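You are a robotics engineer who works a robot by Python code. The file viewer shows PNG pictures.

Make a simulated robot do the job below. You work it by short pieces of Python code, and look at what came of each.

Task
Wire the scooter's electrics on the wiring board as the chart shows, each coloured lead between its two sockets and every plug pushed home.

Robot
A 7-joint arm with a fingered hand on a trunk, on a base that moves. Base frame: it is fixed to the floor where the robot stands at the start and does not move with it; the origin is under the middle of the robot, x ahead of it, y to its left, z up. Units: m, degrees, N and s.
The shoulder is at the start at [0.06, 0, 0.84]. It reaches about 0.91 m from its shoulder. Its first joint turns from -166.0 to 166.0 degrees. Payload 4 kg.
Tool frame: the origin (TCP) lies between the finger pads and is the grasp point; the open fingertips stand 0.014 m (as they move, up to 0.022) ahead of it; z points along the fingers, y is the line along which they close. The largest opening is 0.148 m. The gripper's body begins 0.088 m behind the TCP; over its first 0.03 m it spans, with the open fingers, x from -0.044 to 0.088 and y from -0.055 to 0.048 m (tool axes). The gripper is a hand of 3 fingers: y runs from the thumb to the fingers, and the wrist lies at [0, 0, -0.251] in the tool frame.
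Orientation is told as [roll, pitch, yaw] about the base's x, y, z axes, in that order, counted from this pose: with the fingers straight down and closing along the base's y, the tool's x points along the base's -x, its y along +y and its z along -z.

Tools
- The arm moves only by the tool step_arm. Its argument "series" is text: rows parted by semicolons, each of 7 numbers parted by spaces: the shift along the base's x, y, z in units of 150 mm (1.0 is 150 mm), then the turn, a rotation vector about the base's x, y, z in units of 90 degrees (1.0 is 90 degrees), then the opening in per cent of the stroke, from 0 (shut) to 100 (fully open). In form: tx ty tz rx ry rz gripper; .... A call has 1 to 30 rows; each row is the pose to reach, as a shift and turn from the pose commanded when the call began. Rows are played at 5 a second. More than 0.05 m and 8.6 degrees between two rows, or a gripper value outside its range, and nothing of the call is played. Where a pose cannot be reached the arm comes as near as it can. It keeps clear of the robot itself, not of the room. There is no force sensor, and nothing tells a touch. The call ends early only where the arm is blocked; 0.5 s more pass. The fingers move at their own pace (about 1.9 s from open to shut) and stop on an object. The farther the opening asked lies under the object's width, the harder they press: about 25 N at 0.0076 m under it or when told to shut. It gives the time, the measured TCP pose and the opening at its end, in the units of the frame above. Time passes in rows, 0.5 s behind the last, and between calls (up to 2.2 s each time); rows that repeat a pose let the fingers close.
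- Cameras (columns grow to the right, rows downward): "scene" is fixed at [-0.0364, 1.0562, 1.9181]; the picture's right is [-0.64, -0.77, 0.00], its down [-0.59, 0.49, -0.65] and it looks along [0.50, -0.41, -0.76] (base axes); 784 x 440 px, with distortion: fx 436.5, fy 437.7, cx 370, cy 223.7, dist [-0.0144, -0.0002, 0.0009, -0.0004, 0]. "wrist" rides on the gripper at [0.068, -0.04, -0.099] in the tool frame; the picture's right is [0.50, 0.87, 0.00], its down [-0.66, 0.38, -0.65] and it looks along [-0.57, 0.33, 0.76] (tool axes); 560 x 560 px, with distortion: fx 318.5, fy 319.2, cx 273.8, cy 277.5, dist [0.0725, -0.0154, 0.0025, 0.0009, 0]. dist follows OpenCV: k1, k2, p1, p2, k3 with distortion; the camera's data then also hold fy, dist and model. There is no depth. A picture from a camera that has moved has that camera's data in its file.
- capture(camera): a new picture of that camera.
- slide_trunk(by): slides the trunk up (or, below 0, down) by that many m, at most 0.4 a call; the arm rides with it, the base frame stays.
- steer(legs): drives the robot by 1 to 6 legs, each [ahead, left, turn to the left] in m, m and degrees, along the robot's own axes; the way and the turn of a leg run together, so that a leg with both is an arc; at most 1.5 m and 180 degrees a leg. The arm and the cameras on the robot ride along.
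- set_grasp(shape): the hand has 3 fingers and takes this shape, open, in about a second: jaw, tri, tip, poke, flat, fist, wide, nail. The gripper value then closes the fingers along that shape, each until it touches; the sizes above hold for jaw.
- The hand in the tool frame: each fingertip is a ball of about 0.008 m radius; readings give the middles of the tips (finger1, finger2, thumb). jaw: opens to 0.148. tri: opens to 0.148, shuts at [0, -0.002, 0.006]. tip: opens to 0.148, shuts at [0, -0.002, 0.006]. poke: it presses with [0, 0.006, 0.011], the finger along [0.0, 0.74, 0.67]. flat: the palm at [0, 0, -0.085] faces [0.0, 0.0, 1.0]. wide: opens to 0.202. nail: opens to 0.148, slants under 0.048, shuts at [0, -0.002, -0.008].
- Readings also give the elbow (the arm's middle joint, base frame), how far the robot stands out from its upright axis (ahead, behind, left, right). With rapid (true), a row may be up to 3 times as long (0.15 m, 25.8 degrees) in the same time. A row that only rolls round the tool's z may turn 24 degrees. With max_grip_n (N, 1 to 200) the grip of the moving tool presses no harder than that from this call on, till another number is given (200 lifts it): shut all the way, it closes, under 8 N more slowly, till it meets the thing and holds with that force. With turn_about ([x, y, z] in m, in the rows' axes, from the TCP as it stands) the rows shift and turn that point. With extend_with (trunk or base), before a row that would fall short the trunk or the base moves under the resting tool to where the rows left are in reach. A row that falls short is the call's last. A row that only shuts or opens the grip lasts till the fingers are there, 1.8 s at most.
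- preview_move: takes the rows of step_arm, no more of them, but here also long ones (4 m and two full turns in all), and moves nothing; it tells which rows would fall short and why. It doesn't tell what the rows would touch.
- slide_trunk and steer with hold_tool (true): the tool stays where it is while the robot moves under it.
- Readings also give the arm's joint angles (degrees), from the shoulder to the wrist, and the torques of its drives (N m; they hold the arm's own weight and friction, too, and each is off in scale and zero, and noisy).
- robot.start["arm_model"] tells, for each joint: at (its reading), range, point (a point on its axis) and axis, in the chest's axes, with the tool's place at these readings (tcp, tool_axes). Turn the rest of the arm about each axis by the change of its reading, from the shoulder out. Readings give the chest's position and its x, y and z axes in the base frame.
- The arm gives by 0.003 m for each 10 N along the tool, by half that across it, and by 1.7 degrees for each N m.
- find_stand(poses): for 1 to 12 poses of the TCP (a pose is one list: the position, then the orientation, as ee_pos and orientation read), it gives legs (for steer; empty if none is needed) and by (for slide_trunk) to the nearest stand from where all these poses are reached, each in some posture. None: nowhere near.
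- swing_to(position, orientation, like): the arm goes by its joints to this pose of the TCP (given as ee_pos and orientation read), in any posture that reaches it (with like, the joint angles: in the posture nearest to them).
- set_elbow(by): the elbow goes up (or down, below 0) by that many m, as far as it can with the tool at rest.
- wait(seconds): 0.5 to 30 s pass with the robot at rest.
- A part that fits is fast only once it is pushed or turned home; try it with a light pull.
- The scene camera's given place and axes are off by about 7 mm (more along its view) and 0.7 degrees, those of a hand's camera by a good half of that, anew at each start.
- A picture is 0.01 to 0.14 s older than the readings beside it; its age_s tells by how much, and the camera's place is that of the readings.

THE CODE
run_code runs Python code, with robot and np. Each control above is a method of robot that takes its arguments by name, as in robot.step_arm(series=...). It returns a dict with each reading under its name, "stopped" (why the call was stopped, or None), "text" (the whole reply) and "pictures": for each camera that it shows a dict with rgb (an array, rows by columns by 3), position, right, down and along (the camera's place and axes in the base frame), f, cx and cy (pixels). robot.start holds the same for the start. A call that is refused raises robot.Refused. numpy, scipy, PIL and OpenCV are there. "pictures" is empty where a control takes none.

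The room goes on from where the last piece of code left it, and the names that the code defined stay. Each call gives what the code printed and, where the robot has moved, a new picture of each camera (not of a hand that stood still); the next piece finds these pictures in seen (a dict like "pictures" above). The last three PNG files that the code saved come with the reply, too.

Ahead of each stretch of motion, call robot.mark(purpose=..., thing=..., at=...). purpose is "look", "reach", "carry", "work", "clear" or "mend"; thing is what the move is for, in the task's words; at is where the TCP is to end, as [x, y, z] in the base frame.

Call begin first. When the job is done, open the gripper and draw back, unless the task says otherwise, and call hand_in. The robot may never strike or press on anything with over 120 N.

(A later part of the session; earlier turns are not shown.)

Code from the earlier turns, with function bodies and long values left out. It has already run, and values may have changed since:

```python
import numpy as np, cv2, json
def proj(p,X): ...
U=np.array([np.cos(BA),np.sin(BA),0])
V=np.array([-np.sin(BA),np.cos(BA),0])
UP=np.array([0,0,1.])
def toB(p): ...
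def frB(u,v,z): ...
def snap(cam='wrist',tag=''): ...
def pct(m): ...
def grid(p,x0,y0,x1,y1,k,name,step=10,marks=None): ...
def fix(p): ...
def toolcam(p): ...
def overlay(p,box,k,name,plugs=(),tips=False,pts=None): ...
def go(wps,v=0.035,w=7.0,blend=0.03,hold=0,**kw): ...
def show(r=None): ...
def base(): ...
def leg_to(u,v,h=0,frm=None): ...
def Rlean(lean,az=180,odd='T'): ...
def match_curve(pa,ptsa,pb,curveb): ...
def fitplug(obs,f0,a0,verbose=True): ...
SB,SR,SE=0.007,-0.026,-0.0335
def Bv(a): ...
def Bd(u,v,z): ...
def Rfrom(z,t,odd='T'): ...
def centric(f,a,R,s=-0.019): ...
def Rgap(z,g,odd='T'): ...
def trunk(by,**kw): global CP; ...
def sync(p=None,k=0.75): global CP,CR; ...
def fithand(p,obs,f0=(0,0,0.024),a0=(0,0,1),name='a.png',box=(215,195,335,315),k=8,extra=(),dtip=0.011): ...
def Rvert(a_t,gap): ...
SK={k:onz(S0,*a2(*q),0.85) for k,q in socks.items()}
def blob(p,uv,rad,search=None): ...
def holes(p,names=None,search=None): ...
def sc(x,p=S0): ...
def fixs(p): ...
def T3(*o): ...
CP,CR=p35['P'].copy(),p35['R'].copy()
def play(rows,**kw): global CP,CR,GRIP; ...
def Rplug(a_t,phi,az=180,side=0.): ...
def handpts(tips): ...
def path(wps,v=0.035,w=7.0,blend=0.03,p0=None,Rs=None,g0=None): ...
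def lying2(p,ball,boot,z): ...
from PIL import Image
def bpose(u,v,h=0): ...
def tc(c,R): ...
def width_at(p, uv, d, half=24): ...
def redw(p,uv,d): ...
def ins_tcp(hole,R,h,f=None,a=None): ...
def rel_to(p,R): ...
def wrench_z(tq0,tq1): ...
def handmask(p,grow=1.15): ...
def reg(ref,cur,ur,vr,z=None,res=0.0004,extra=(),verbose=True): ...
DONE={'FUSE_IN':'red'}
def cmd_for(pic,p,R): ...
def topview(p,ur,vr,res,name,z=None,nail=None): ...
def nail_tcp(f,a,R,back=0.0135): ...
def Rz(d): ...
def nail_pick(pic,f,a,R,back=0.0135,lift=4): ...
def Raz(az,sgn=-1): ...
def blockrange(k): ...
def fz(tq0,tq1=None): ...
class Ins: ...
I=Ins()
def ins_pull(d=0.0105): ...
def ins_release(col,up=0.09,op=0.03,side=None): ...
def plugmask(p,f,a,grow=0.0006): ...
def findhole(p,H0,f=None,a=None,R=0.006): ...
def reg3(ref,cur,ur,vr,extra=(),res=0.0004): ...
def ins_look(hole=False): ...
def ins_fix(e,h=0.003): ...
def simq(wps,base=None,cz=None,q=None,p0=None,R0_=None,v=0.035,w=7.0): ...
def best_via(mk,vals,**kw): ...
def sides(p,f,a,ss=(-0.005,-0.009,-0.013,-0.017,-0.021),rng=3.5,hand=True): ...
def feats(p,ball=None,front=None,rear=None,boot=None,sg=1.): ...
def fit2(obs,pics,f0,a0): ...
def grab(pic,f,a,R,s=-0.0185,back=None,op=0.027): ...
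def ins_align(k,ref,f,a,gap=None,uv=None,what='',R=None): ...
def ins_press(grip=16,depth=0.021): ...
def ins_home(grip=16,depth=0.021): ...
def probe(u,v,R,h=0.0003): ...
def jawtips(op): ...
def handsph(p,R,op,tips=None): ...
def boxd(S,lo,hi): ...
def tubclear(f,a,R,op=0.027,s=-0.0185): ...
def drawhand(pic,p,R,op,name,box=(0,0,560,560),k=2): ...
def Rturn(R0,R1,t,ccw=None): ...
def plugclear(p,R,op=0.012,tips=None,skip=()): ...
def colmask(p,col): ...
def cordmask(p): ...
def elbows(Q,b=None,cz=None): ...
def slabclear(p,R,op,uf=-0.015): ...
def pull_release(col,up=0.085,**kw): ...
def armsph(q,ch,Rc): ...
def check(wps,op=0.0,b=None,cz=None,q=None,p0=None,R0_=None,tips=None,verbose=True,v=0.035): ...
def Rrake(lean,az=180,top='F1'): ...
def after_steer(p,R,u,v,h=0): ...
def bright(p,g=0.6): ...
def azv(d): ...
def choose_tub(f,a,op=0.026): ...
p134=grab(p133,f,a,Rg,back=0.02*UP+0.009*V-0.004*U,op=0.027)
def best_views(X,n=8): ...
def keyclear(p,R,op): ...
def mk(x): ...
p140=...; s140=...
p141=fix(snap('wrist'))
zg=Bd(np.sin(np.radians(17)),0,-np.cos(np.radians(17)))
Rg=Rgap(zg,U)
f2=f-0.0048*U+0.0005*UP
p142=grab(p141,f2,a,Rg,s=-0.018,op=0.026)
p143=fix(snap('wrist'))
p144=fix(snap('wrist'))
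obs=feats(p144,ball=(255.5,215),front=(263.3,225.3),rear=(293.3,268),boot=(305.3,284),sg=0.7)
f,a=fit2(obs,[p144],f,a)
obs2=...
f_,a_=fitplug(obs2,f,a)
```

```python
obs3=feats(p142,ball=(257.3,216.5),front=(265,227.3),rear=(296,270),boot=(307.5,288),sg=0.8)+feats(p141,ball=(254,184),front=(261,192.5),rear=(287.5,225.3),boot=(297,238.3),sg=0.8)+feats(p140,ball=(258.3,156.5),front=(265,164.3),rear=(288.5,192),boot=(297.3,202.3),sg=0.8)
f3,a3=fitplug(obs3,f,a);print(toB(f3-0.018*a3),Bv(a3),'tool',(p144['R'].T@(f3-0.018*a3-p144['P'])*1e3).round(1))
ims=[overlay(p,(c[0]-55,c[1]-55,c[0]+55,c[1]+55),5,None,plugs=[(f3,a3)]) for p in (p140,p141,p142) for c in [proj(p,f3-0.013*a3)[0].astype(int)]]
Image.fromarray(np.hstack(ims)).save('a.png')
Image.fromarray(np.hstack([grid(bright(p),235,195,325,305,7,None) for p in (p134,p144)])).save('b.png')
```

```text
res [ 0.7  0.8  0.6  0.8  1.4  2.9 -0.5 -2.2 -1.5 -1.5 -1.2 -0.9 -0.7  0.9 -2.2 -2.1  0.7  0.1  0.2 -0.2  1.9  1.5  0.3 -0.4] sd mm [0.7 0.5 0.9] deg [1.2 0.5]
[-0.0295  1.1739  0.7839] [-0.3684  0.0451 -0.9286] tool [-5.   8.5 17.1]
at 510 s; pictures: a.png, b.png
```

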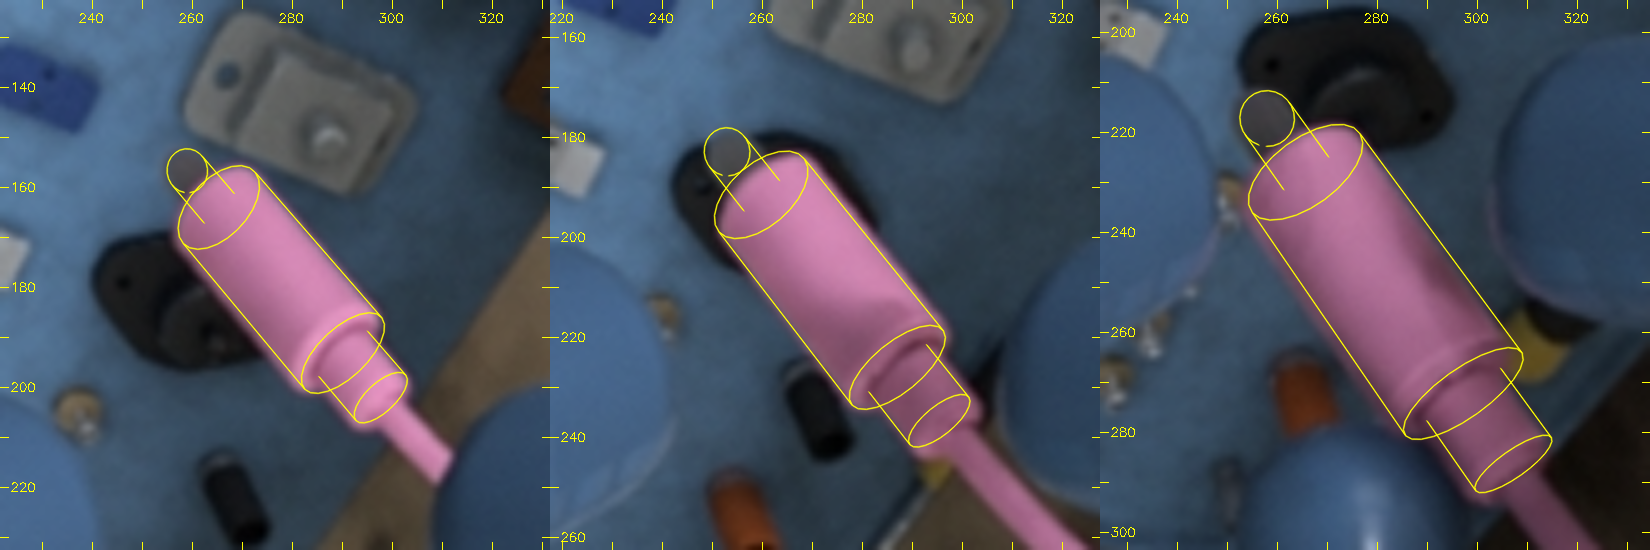

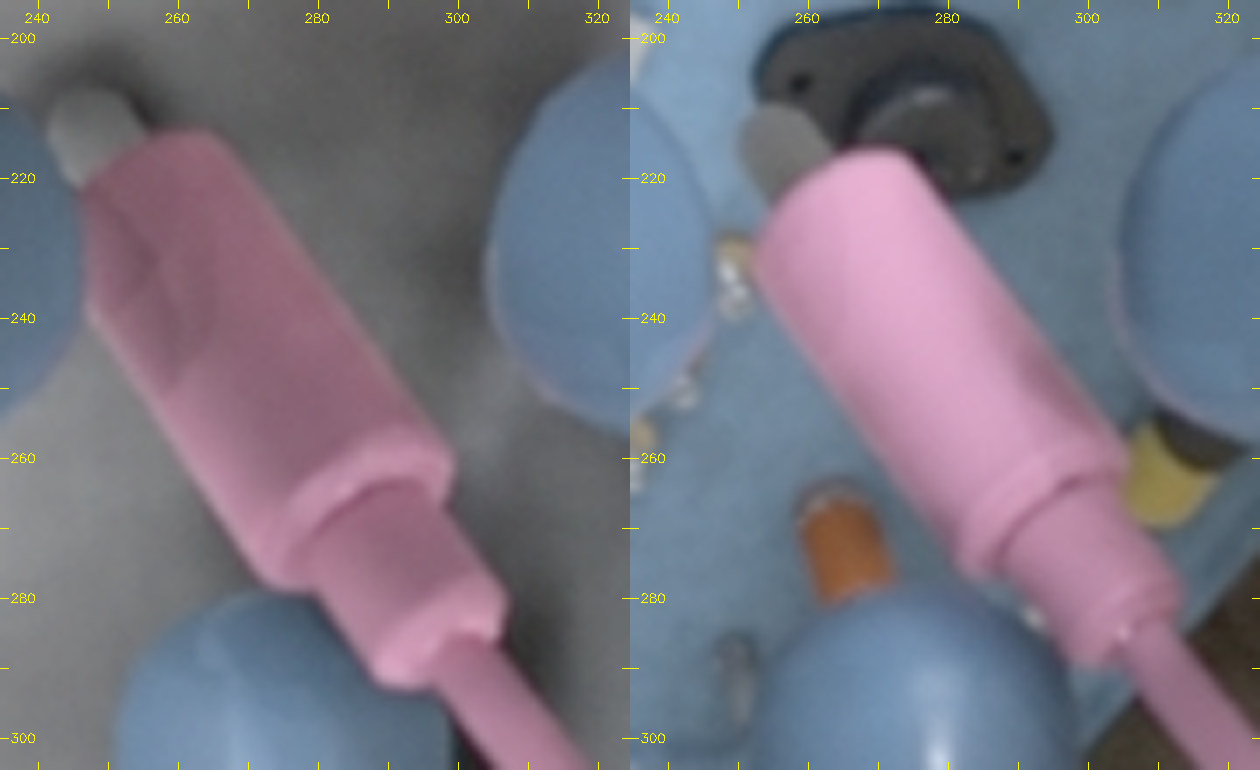

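```python
a=Bd(-0.35,0.035,-0.935);f=frB(-0.030,1.174,0.783)+0.018*a
d=f-0.013*a-p144['position'];q=proj(p144,f-0.013*a)[0];print(q,'(seen about 278,246)')
zg=Bd(np.sin(np.radians(19)),0,-np.cos(np.radians(19)));Rg=Rgap(zg,U)
cg=tc(f-0.0155*a-0.0022*U,Rg);print(slabclear(cg,Rg,0.022))
pc,Rc=cmd_for(p144,cg,Rg)
go([(CP+(pc-CP)@V*V+0.3*(pc-CP)[2]*UP,Rc,None),(pc,Rc,pct(0.022))],v=0.006,blend=0.002,hold=2);show()
p145=fix(snap('wrist'));overlay(bright(p145),(215,195,335,315),7,'a.png',plugs=[(f,a)],tips=True)
print('centre in tool',(p145['R'].T@(f-0.0155*a-p145['P'])*1e3).round(1))
```

```text
[279.5465 247.3588] (seen about 278,246)
-2.7
t 511.5 stopped None B [-0.0357  1.1732  0.7872] ori [18.8, 0.1, -83.8] open 0.022 meas-cmd mm [-1.4  2.6 -1. ] [ 0.3 -0.2  0.1]
  q [15.2, 31.3, 6.7, 134.7, 1.3, -4.5, -11.6] tq [0.64, -8.87, 0.98, -3.13, 0.03, -0.66, -0.01] chest z 1.0597
  tips [[16.7, 8.9, 5.8], [-16.6, 9.6, 6.2], [0.0, -19.1, 6.4]]
centre in tool [0.3 2.4 7.5]
at 512 s; pictures: scene, wrist, a.png
```

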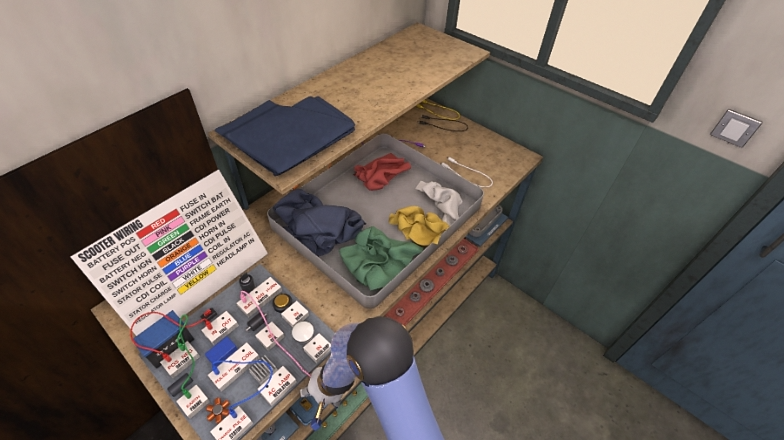

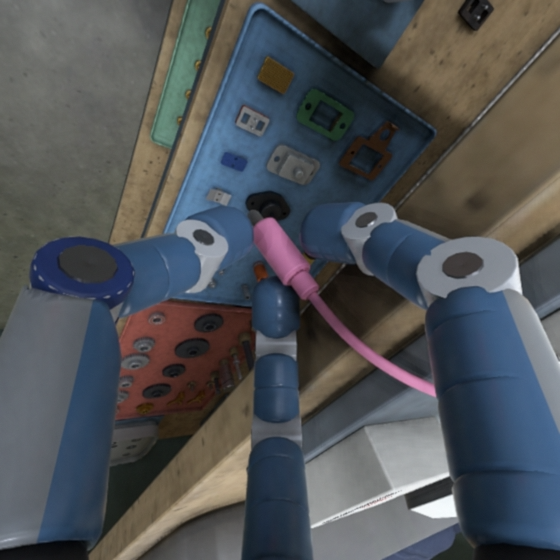

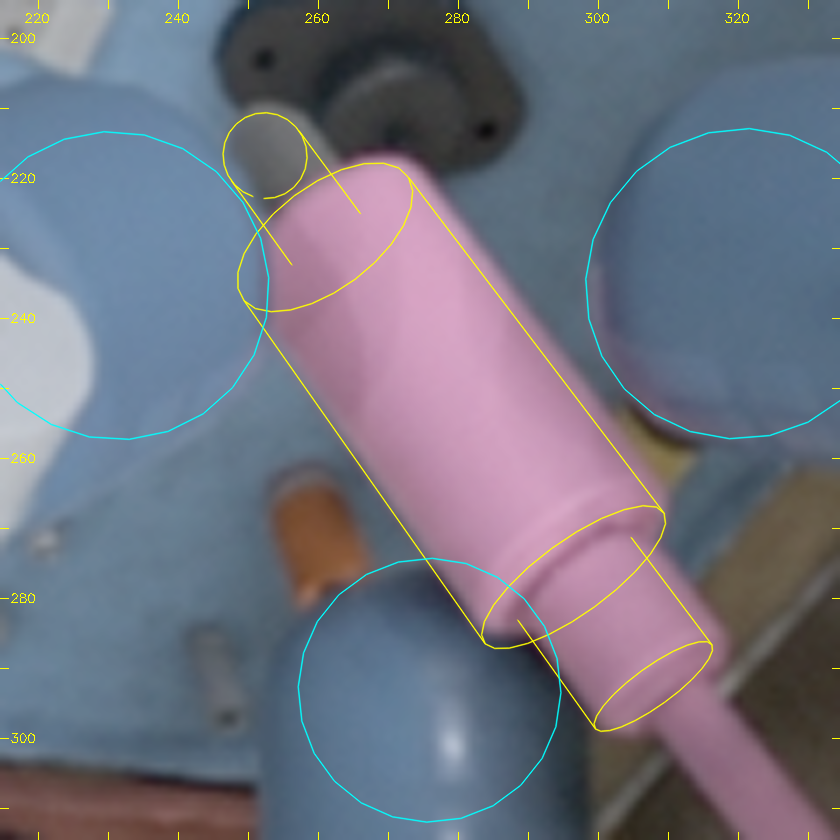

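```python
play([(CP+0.002*U,CR,pct(0.009))]*2,max_grip_n=7);show()
p146=fix(snap('wrist'));grid(bright(p146),215,195,335,315,7,'a.png')
```

```text
t 512.4 stopped None B [-0.0329  1.1722  0.7879] ori [19.0, 0.1, -83.6] open 0.0133 meas-cmd mm [-0.5  1.7 -0.3] [ 0.3 -0.4  0.3]
  q [15.3, 31.4, 6.7, 134.2, 1.3, -4.1, -11.7] tq [0.28, -8.98, 0.43, -3.67, 0.1, -0.45, 0.02] chest z 1.0597
  tips [[12.5, 5.3, 4.6], [-11.0, 5.8, 5.8], [0.0, -11.0, 5.4]]
at 512 s; pictures: scene, wrist, a.png
```

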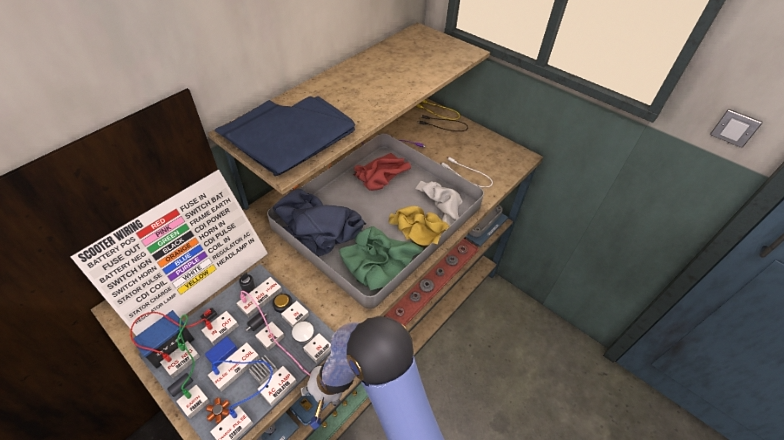

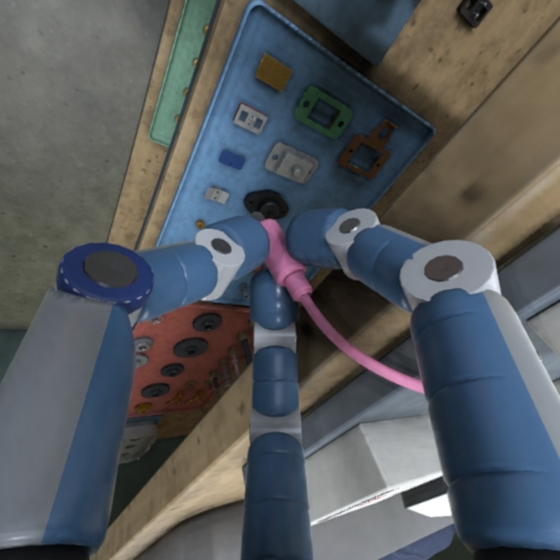

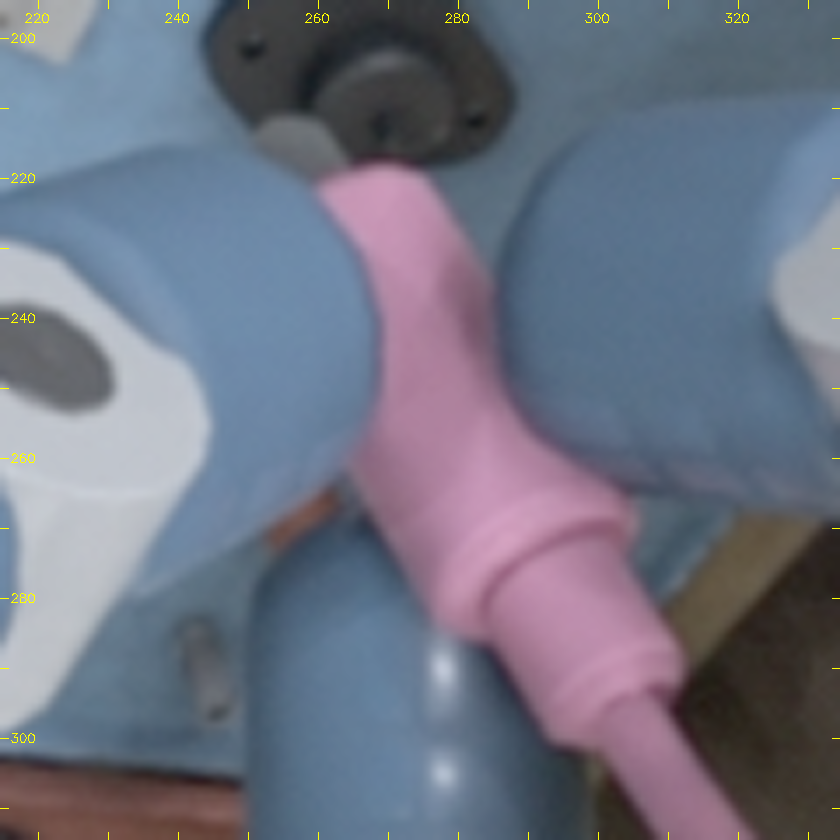

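```python
fh,ah=fithand(p146,[(SB,257,216.5,0.8),(0.,264,227.5,1),(SR,291.5,275.5,0.8),(SE,303,294,0.8),('w',SR,32.5,1)],(0,-0.008,0.02),(0,-0.5,0.87),dtip=0.012)
sync(p146)
k='FUSE_OUT';ae=ah+np.array([0,0.06,0]);ae/=np.linalg.norm(ae);Ri=Rvert(ae,0);ph=ins_tcp(SK[k],Ri,0.024,fh,ae)
def Rl(l,gap=0): return Rgap(Rz(gap)@Bd(np.sin(np.radians(l)),0,-np.cos(np.radians(l))),Rz(gap)@U)
def mk(x): return [(CP+0.028*UP-0.009*U,None,None),(frB(-0.04,1.18,0.88),Rl(17),None),(frB(0.02,1.185+x[0],1.03),Rl(x[1]),None),(frB(0.16,1.21,1.13),Rl(x[2]),None),(frB(0.295,1.235,1.14),Rl(41),None),(frB(0.30,1.243,1.02),Rl(33),None),(ph,Ri,None)]
x=best_via(mk,[(a_,b_,c_) for a_ in (0,0.02) for b_ in (15,25) for c_ in (25,33)]);Q,e,m=check(mk(x),0.012)
A=SK['SW_BAT']+0.0335*UP;print('max dist',max(np.linalg.norm(p-A) for p,R,g in path(mk(x))),'start',np.linalg.norm(CP-A),plugclear(ins_tcp(SK[k],Ri,-0.012,fh,ae),Ri,0.028))
```

```text
res [ 0.  -0.4 -0.1  0.4  1.4  1.6 -1.1 -1.5 -0.4  0.3  0.1 -0.4 -0.1] sd mm [0.4 0.3 0.5] deg [1.1 0.6]
f [ 1.3 -6.4 20.2] a [ 0.037 -0.515  0.856] theta 31.1 tips along [-19.  -19.1 -10.4] dist [12.1 12.  11.6]
289 ((0.02, 15, 33), array([ -1.,  50.,   3.,  66., -10.,  36.,   9.]), np.float64(0.0))
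289 ((0, 15, 33), array([ -0.,  50.,   3.,  66., -10.,  36.,   9.]), np.float64(0.0))
298 ((0.02, 25, 33), array([ -0.,  50.,   4.,  66., -11.,  36.,  10.]), np.float64(0.0))
rows 25 ik err 0.0001 q end [ -1.  50.   3.  66. -10.  36.   9.] travel 289 max|q| [ 17.  50.   8. 136.  10.  47.  12.] min q4 54.0 
  clear mm {'bench': (8, 0, 0)}
max dist 0.3290128552498387 start 0.3290114979353329 {'FUSE_IN': -15, 'BAT_POS': 97, 'EARTH': 90, 'BAT_NEG': 59, 'CDI_PULSE': 29, 'ST_PULSE': 137, 'SW_BAT': 14, 'top': -6}
at 512 s; pictures: a.png
```

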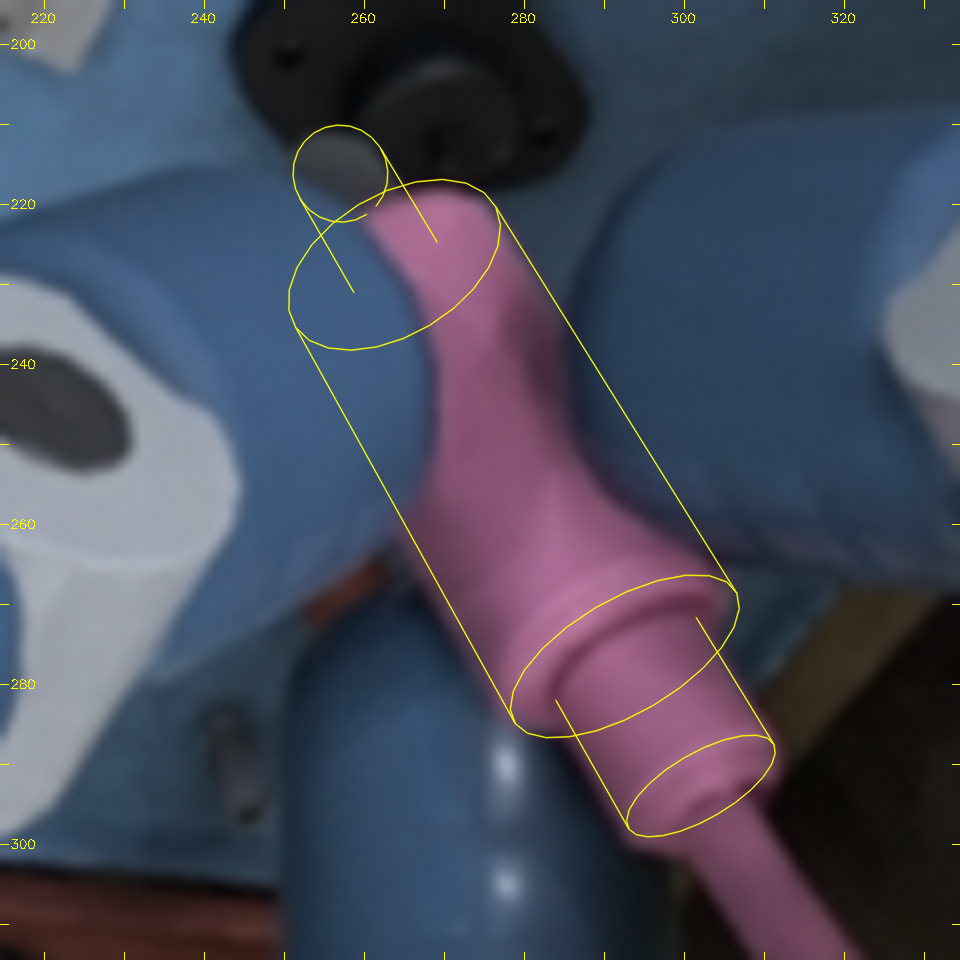

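```python
def plugclear2(p,R,op=0.012,lim=25):
    S=handsph(p,R,op);o={}
    for kk in DONE:
        C=np.array([toB(SK[kk]+h*UP) for h in np.linspace(0.004,0.048,12)]);rr=np.array([0.006 if h<0.024 else 0.004 if h<0.034 else 0.002 for h in np.linspace(0.004,0.048,12)])
        D=np.linalg.norm(S[:,None,:3]-C[None],axis=2)-S[:,3:4]-rr[None];b_,c_=round(1e3*D[:,:8].min()),round(1e3*D[:,8:].min())
        if min(b_,c_)<lim: o[kk]=(b_,c_)
    return o
for g in (0,-15,-25,-35,-45):
    R=Rvert(ae,g);print(g,plugclear2(ins_tcp(SK[k],R,-0.012,fh,ae),R,0.012),plugclear2(ins_tcp(SK[k],R,-0.0095,fh,ae),R,0.026))
topview(s140,(0.1,0.42),(1.08,1.46),0.0005,'b.png',z=0.90)
```

```text
0 {'FUSE_IN': (1, -7), 'SW_BAT': (29, 22)} {'FUSE_IN': (-1, -8), 'SW_BAT': (27, 20)}
-15 {'FUSE_IN': (3, -3)} {'FUSE_IN': (4, -1), 'SW_BAT': (29, 24)}
-25 {'FUSE_IN': (6, 2)} {'FUSE_IN': (8, 5)}
-35 {'FUSE_IN': (9, 7)} {'FUSE_IN': (13, 11)}
-45 {'FUSE_IN': (10, 13), 'BAT_NEG': (35, 21)} {'FUSE_IN': (11, 17), 'BAT_NEG': (37, 24)}
at 512 s; pictures: b.png
```

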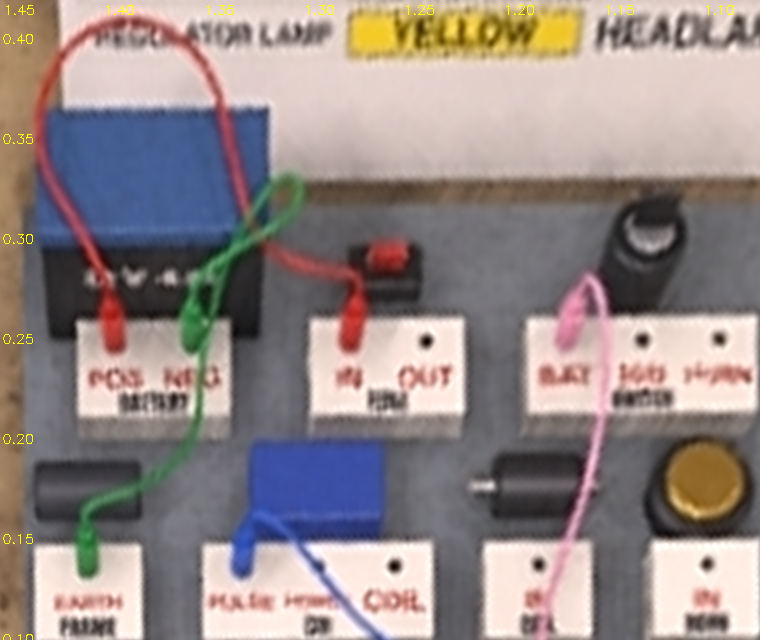

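```python
Ri=Rvert(ae,-24);ph=ins_tcp(SK[k],Ri,0.026,fh,ae)
w=[(CP+0.028*UP-0.008*U,None,None),(frB(-0.035,1.18,0.88),Rl(17),None),(frB(0.03,1.19,1.03),Rl(17),None),(frB(0.16,1.21,1.13),Rl(32),None),(frB(0.298,1.238,1.14),Rl(41,5),None),(frB(0.302,1.245,1.02),Rl(34,0),None),(ph,Ri,None)]
Q,e,m=check(w,0.012)
robot.mark(purpose='carry',thing='pink lead to FUSE OUT',at=list(map(float,ph)))
go(w,v=0.026,blend=0.02,hold=2);show()
p147=fix(snap('wrist'));s147=fixs(snap('scene'));overlay(toolcam(p147),(215,185,335,315),7,'a.png',plugs=[(fh,ah)]);grid(s147,150,240,310,380,6,'b.png')
```

```text
rows 26 ik err 0.0 q end [-12.  54. -11.  59. -11.  45.  38.] travel 341 max|q| [ 17.  54.  11. 135.  11.  47.  38.] min q4 54.0 
  clear mm {'bench': (8, 0, 0)}
t 520.2 stopped None B [0.2719 1.2449 0.9164] ori [28.1, -2.1, -108.6] open 0.0118 meas-cmd mm [-1.3  1.1  0.2] [ 0.1 -0.1  0.2]
  q [-13.4, 54.7, -12.3, 58.2, -9.1, 45.1, 37.5] tq [0.53, -14.36, -1.74, -7.11, -0.11, -0.45, -0.04] chest z 1.0597
  tips [[12.5, 5.3, 4.6], [-9.6, 6.0, 5.5], [-0.3, -10.0, 4.8]]
at 520 s; pictures: scene, wrist, a.png, b.png
```

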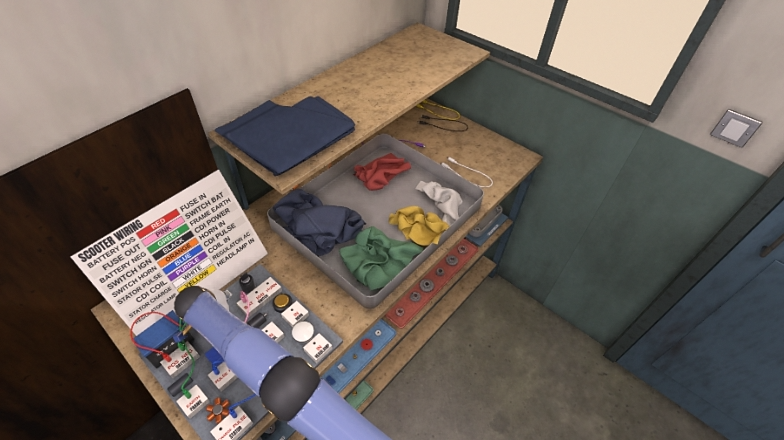

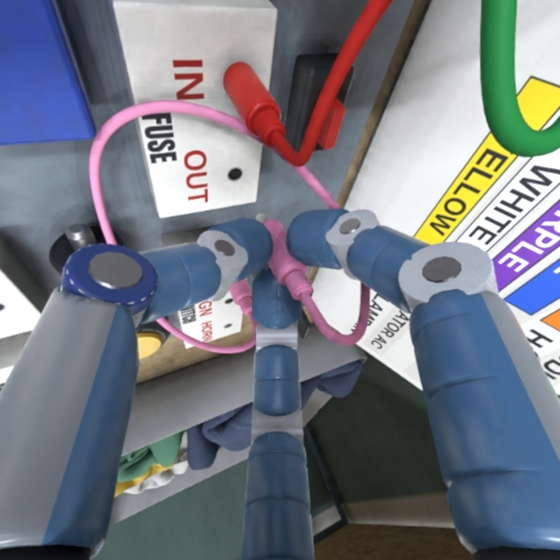

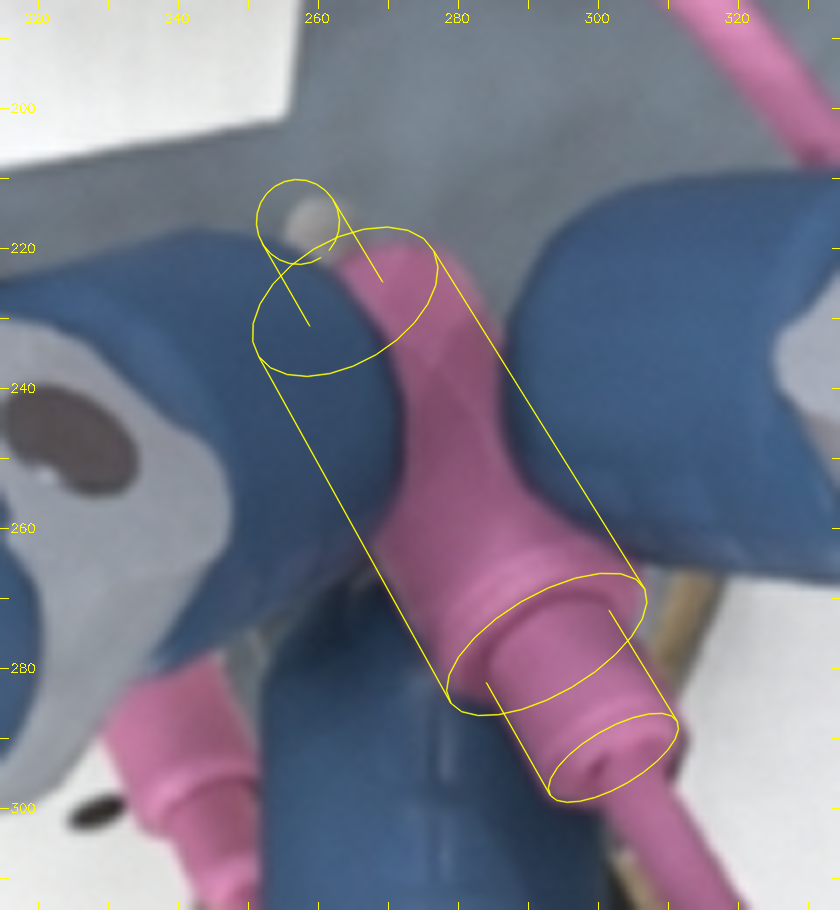

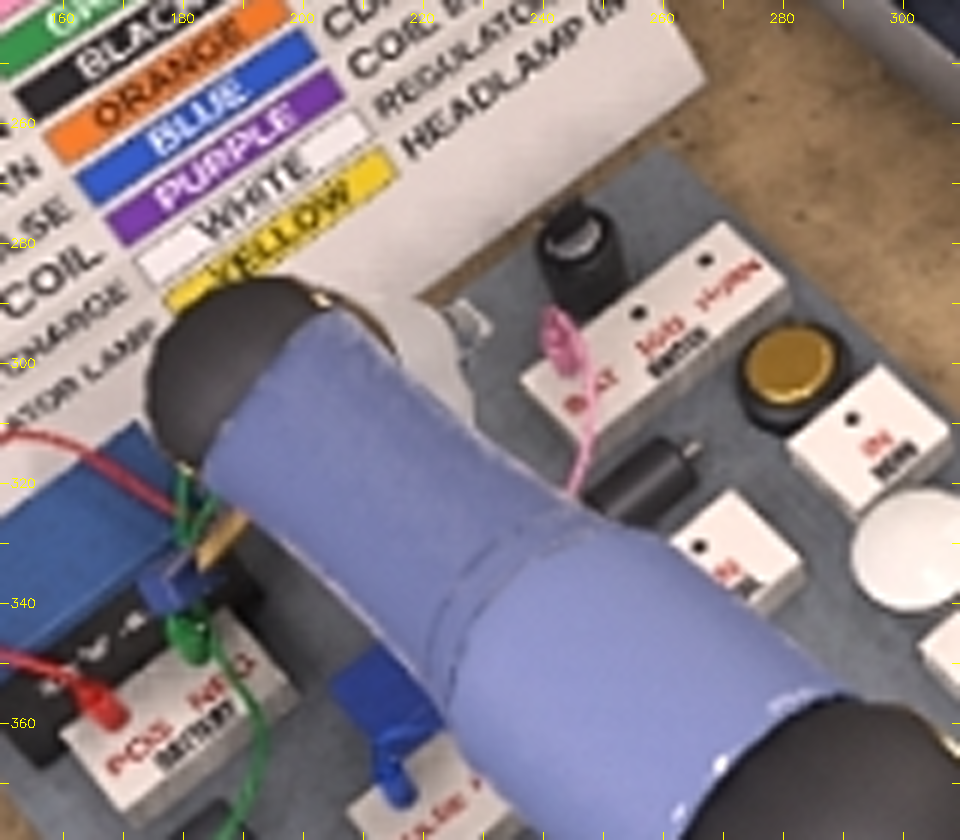

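```python
fh,ah=fithand(p147,[(SB,260.8,218.5,0.7),(0.,267.3,229.3,1),(SR,292.3,275.5,0.8),(SE,303,294,0.8),('w',SR,31.5,1)],fh,ah,dtip=0.012,name='b.png')
ins_align('FUSE_OUT',p147,fh,ah,gap=-24,what='pink plug into FUSE OUT')
```

```text
res [ 0.  -0.3 -0.3  0.1  1.3  1.8 -1.  -1.5  1.   0.1 -0.1  0.  -0.6] sd mm [0.4 0.3 0.6] deg [1.  0.5]
f [ 1.4 -5.  20. ] a [ 0.007 -0.449  0.894] theta 26.7 tips along [-18.3 -18.  -11.4] dist [11.5 11.3 11.4]
hole corr 0.99
hole [0.2762 1.2443 0.8598] was [0.2767 1.2424 0.8598]
  hole seen [ 0.7 -1.   0. ] corr 0.99
tip-hole mm [-0.8 -0.2  4.6] axis [-0.001 -0.002 -1.   ]
t 521.7 stopped None B [0.2713 1.2438 0.8942] ori [26.6, -0.5, -107.8] open 0.0112 meas-cmd mm [-0.5  0.4  0.3] [-0.1 -0.   0.2]
  q [-11.7, 55.7, -10.5, 59.7, -7.7, 42.6, 35.9] tq [0.36, -14.82, -1.57, -7.15, -0.06, -0.44, -0.01] chest z 1.0597
  tips [[12.5, 5.3, 4.6], [-11.5, 5.8, 5.2], [-0.3, -10.0, 4.8]]
at 522 s; pictures: scene, wrist, b.png, a.png
```

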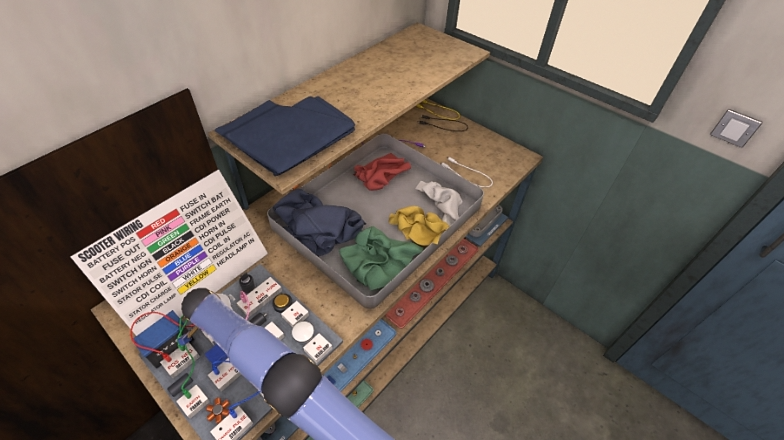

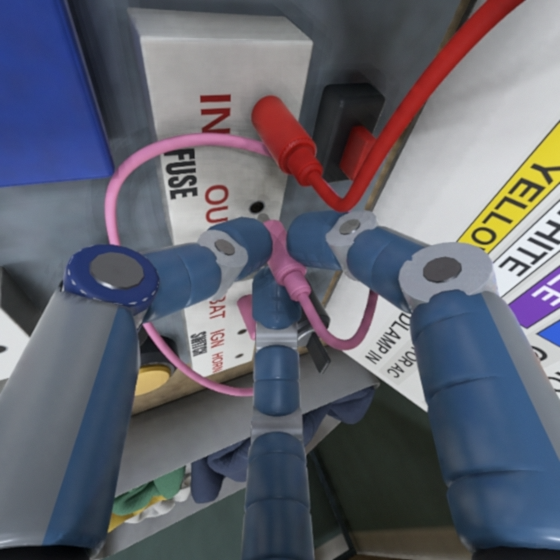

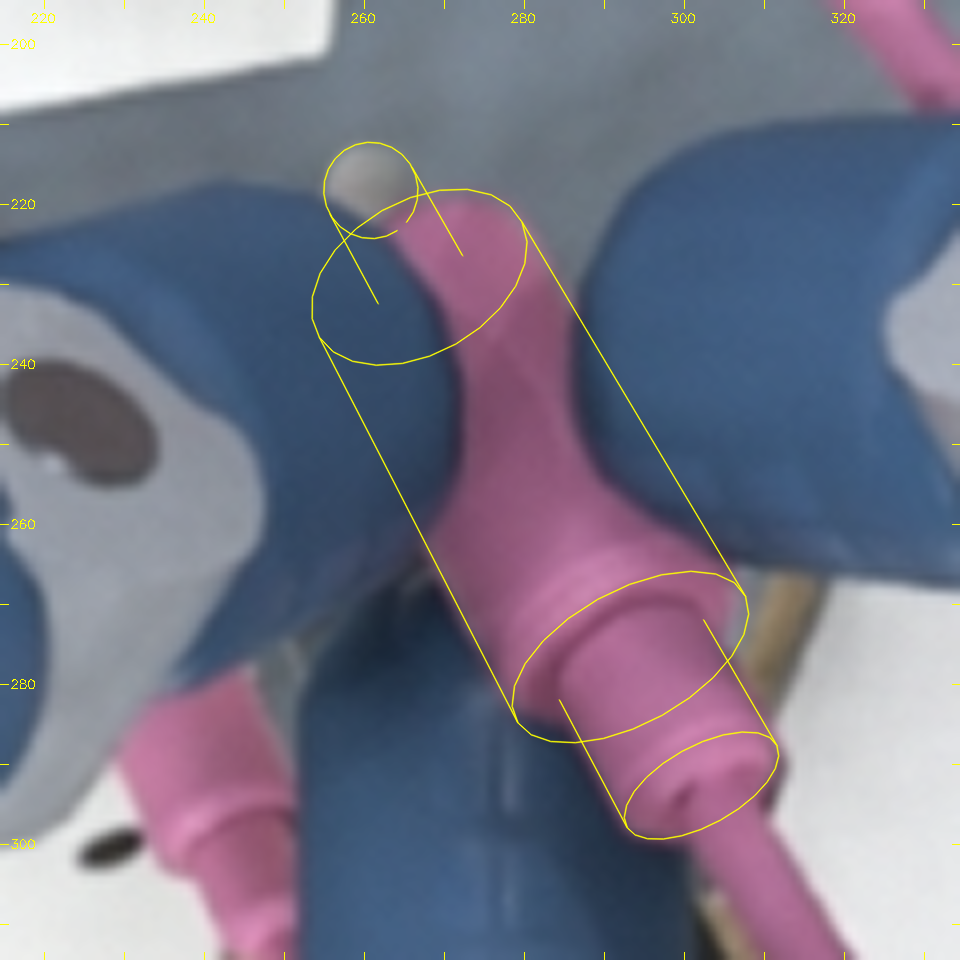

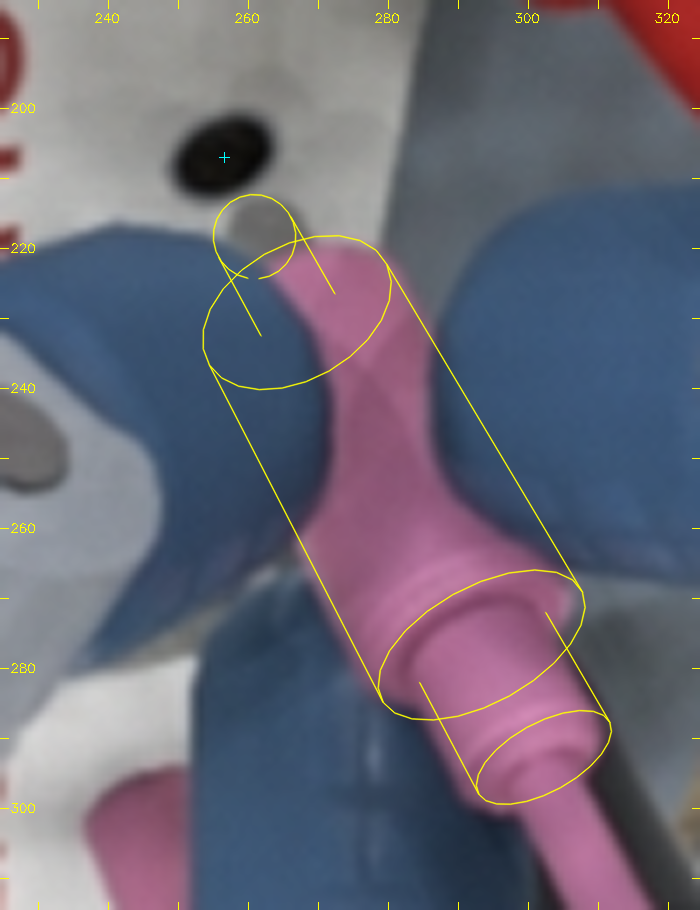

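```python
def ins_refit(obs):
    I.f,I.a=fithand(I.q,obs,I.f,I.a,dtip=0.012,name='c.png');I.e=I.q['P']+I.q['R']@(I.f+0.0095*I.a)-I.H;aw=Bv(I.q['R']@I.a)
    print('tip-hole',(Bv(I.e)*1e3).round(1),'tilt',round(np.degrees(np.arccos(-aw[2])),1),aw.round(3));return np.degrees(np.arccos(-aw[2]))
t_=ins_refit([(SB,263,218.5,0.7),(0.,268.5,229.3,1),(SR,290.7,276,0.8),(SE,300.3,294.5,0.8),('w',SR,31.5,1)])
if t_<4.5: ins_press(depth=0.020)
```

```text
res [-0.1 -0.3 -0.1  0.2  1.2  1.7 -1.  -1.4  0.7  0.  -0.  -0.   0.2] sd mm [0.4 0.3 0.6] deg [0.9 0.5]
f [ 1.  -4.1 21.2] a [ 0.031 -0.414  0.91 ] theta 24.5 tips along [-18.7 -19.1 -12.5] dist [12.2 12.2 12.2]
tip-hole [ 0.7 -1.   3.9] tilt 2.5 [ 0.044  0.004 -0.999]
  reg [-0.9  0.6  0.1] score 0.96 TCP [0.2699 1.2461 0.8868]
tip-hole mm [-0.3  0.2 -3.3] axis [ 0.044  0.004 -0.999]
half in, F 2.2 shift [1.  0.1 0. ]
t 524.3 stopped None B [0.2695 1.2453 0.8774] ori [27.0, -0.4, -107.6] open 0.0125 meas-cmd mm [-1.7  0.1  7.5] [-0.1 -0.4  0.4]
  q [-12.2, 56.9, -11.0, 60.9, -7.9, 39.9, 36.9] tq [-0.45, -8.16, 0.7, -0.83, 0.44, 1.06, 0.01] chest z 1.0608
  tips [[11.2, 7.2, 5.1], [-8.7, 7.9, 5.0], [-0.7, -6.8, 2.9]]
  reg [-0.1  1.  -0.2] score 0.95 TCP [0.27   1.2466 0.8773]
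tip-hole mm [ -0.    0.7 -12.7] axis [ 0.051  0.003 -0.999]
pressed, F 11.4
at 524 s; pictures: scene, wrist, c.png, b.png, a.png
```

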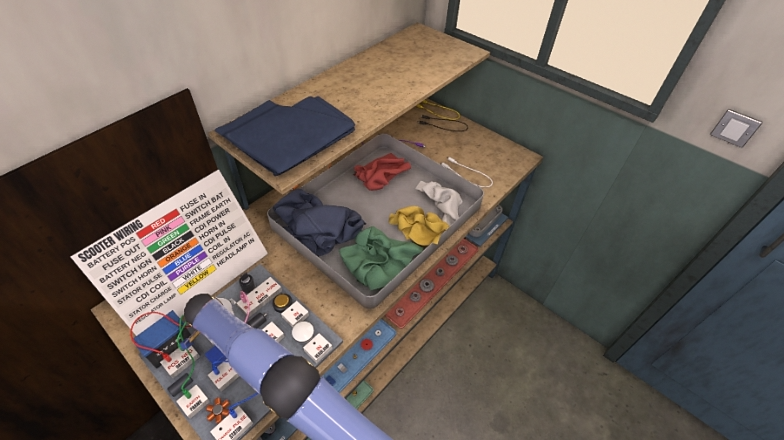

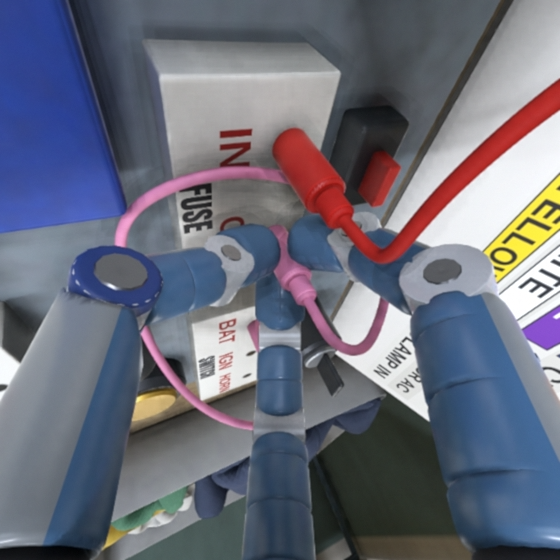

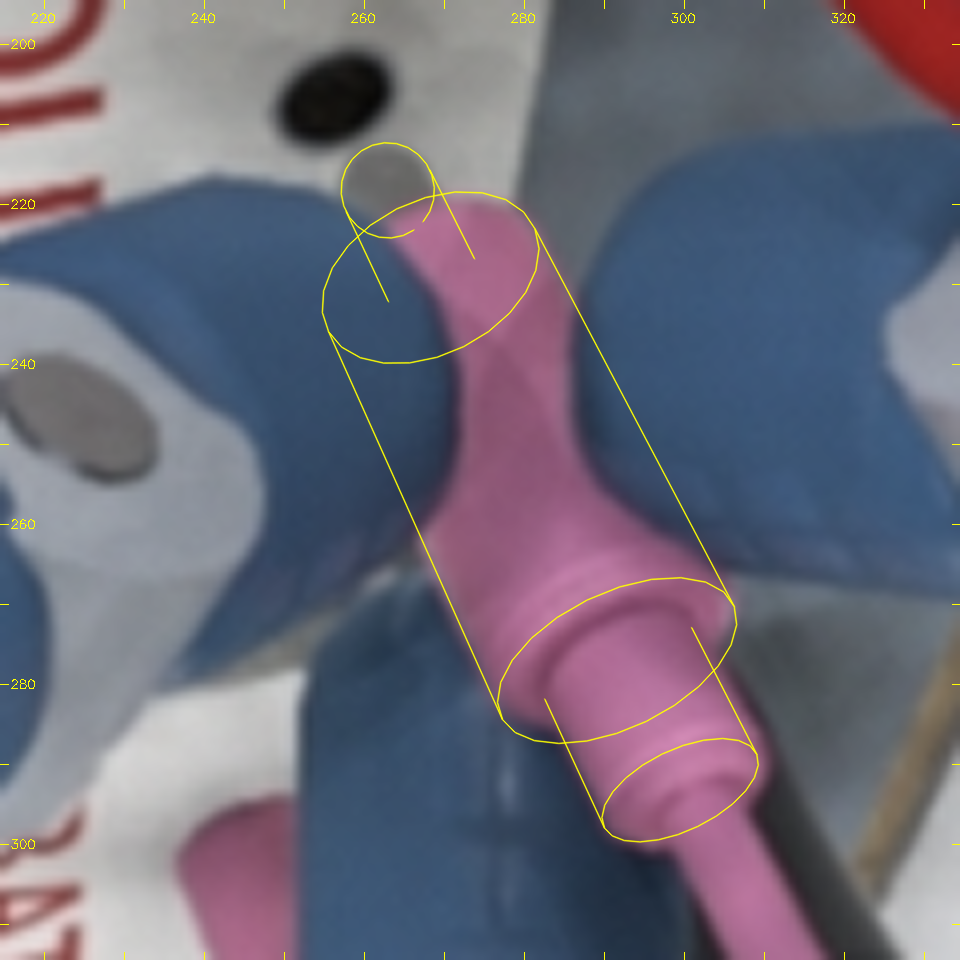

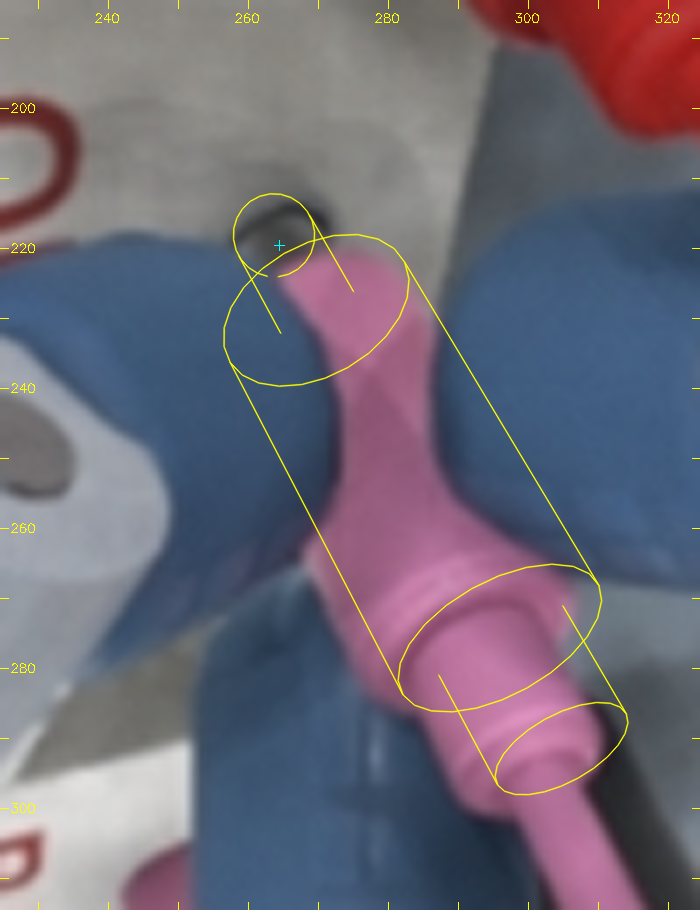

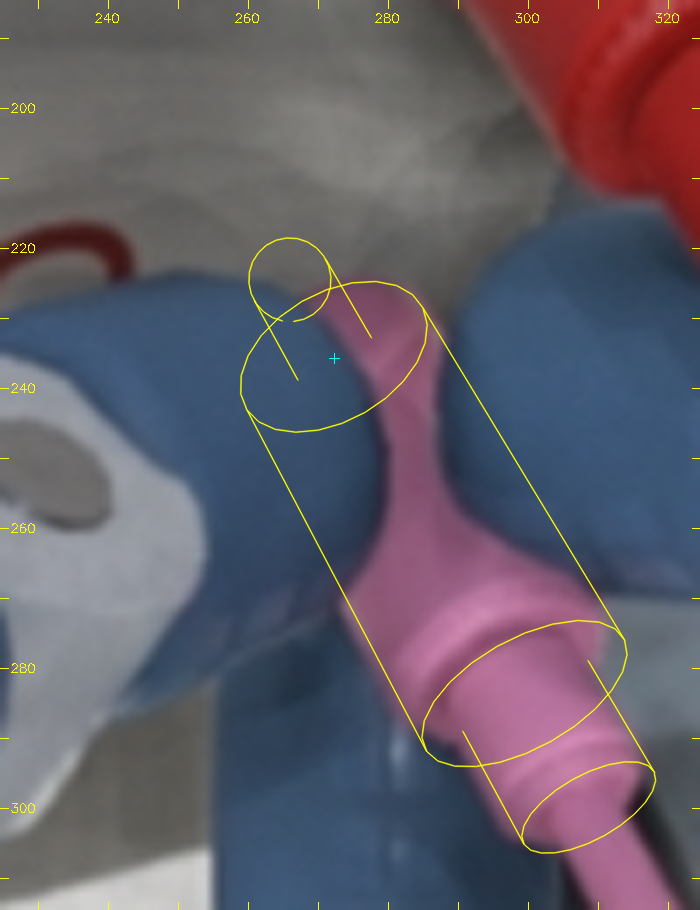

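```python
p148=pull_release('pink',up=0.085,op=0.027)
s148=fixs(snap('scene'));grid(s148,150,240,310,380,6,'b.png')
```

```text
t 525.1 stopped None B [0.2709 1.2445 0.8781] ori [26.6, -0.5, -107.7] open 0.0119 meas-cmd mm [-1.4 -0.2 -1.3] [-0.1 -0.   0.3]
  q [-11.8, 56.9, -10.7, 60.0, -7.7, 41.2, 36.3] tq [1.11, -15.38, -1.86, -8.71, -0.21, -1.12, -0.03] chest z 1.0588
  tips [[10.9, 5.6, 4.5], [-9.0, 7.7, 4.1], [-0.7, -8.7, 4.5]]
  reg [-0.1  0.7  0.4] score 0.95 TCP [0.2713 1.2454 0.8787]
tip-hole mm [  1.1  -0.5 -11.4] axis [ 0.043  0.004 -0.999]
pull, F -1.7
rise mm 1.4
t 527.5 stopped None B [0.2385 1.2622 0.9561] ori [26.6, -0.5, -107.6] open 0.0277 meas-cmd mm [0.4 1.6 1.8] [-0.1 -0.   0.4]
  q [-15.3, 45.5, -11.8, 67.9, -8.5, 45.0, 37.2] tq [0.23, -13.14, -1.59, -7.64, -0.07, -0.44, -0.01] chest z 1.059
  tips [[18.5, 12.1, 5.8], [-18.9, 10.8, 5.8], [0.8, -21.7, 6.2]]
at 527 s; pictures: scene, wrist, c.png, a.png, b.png
```

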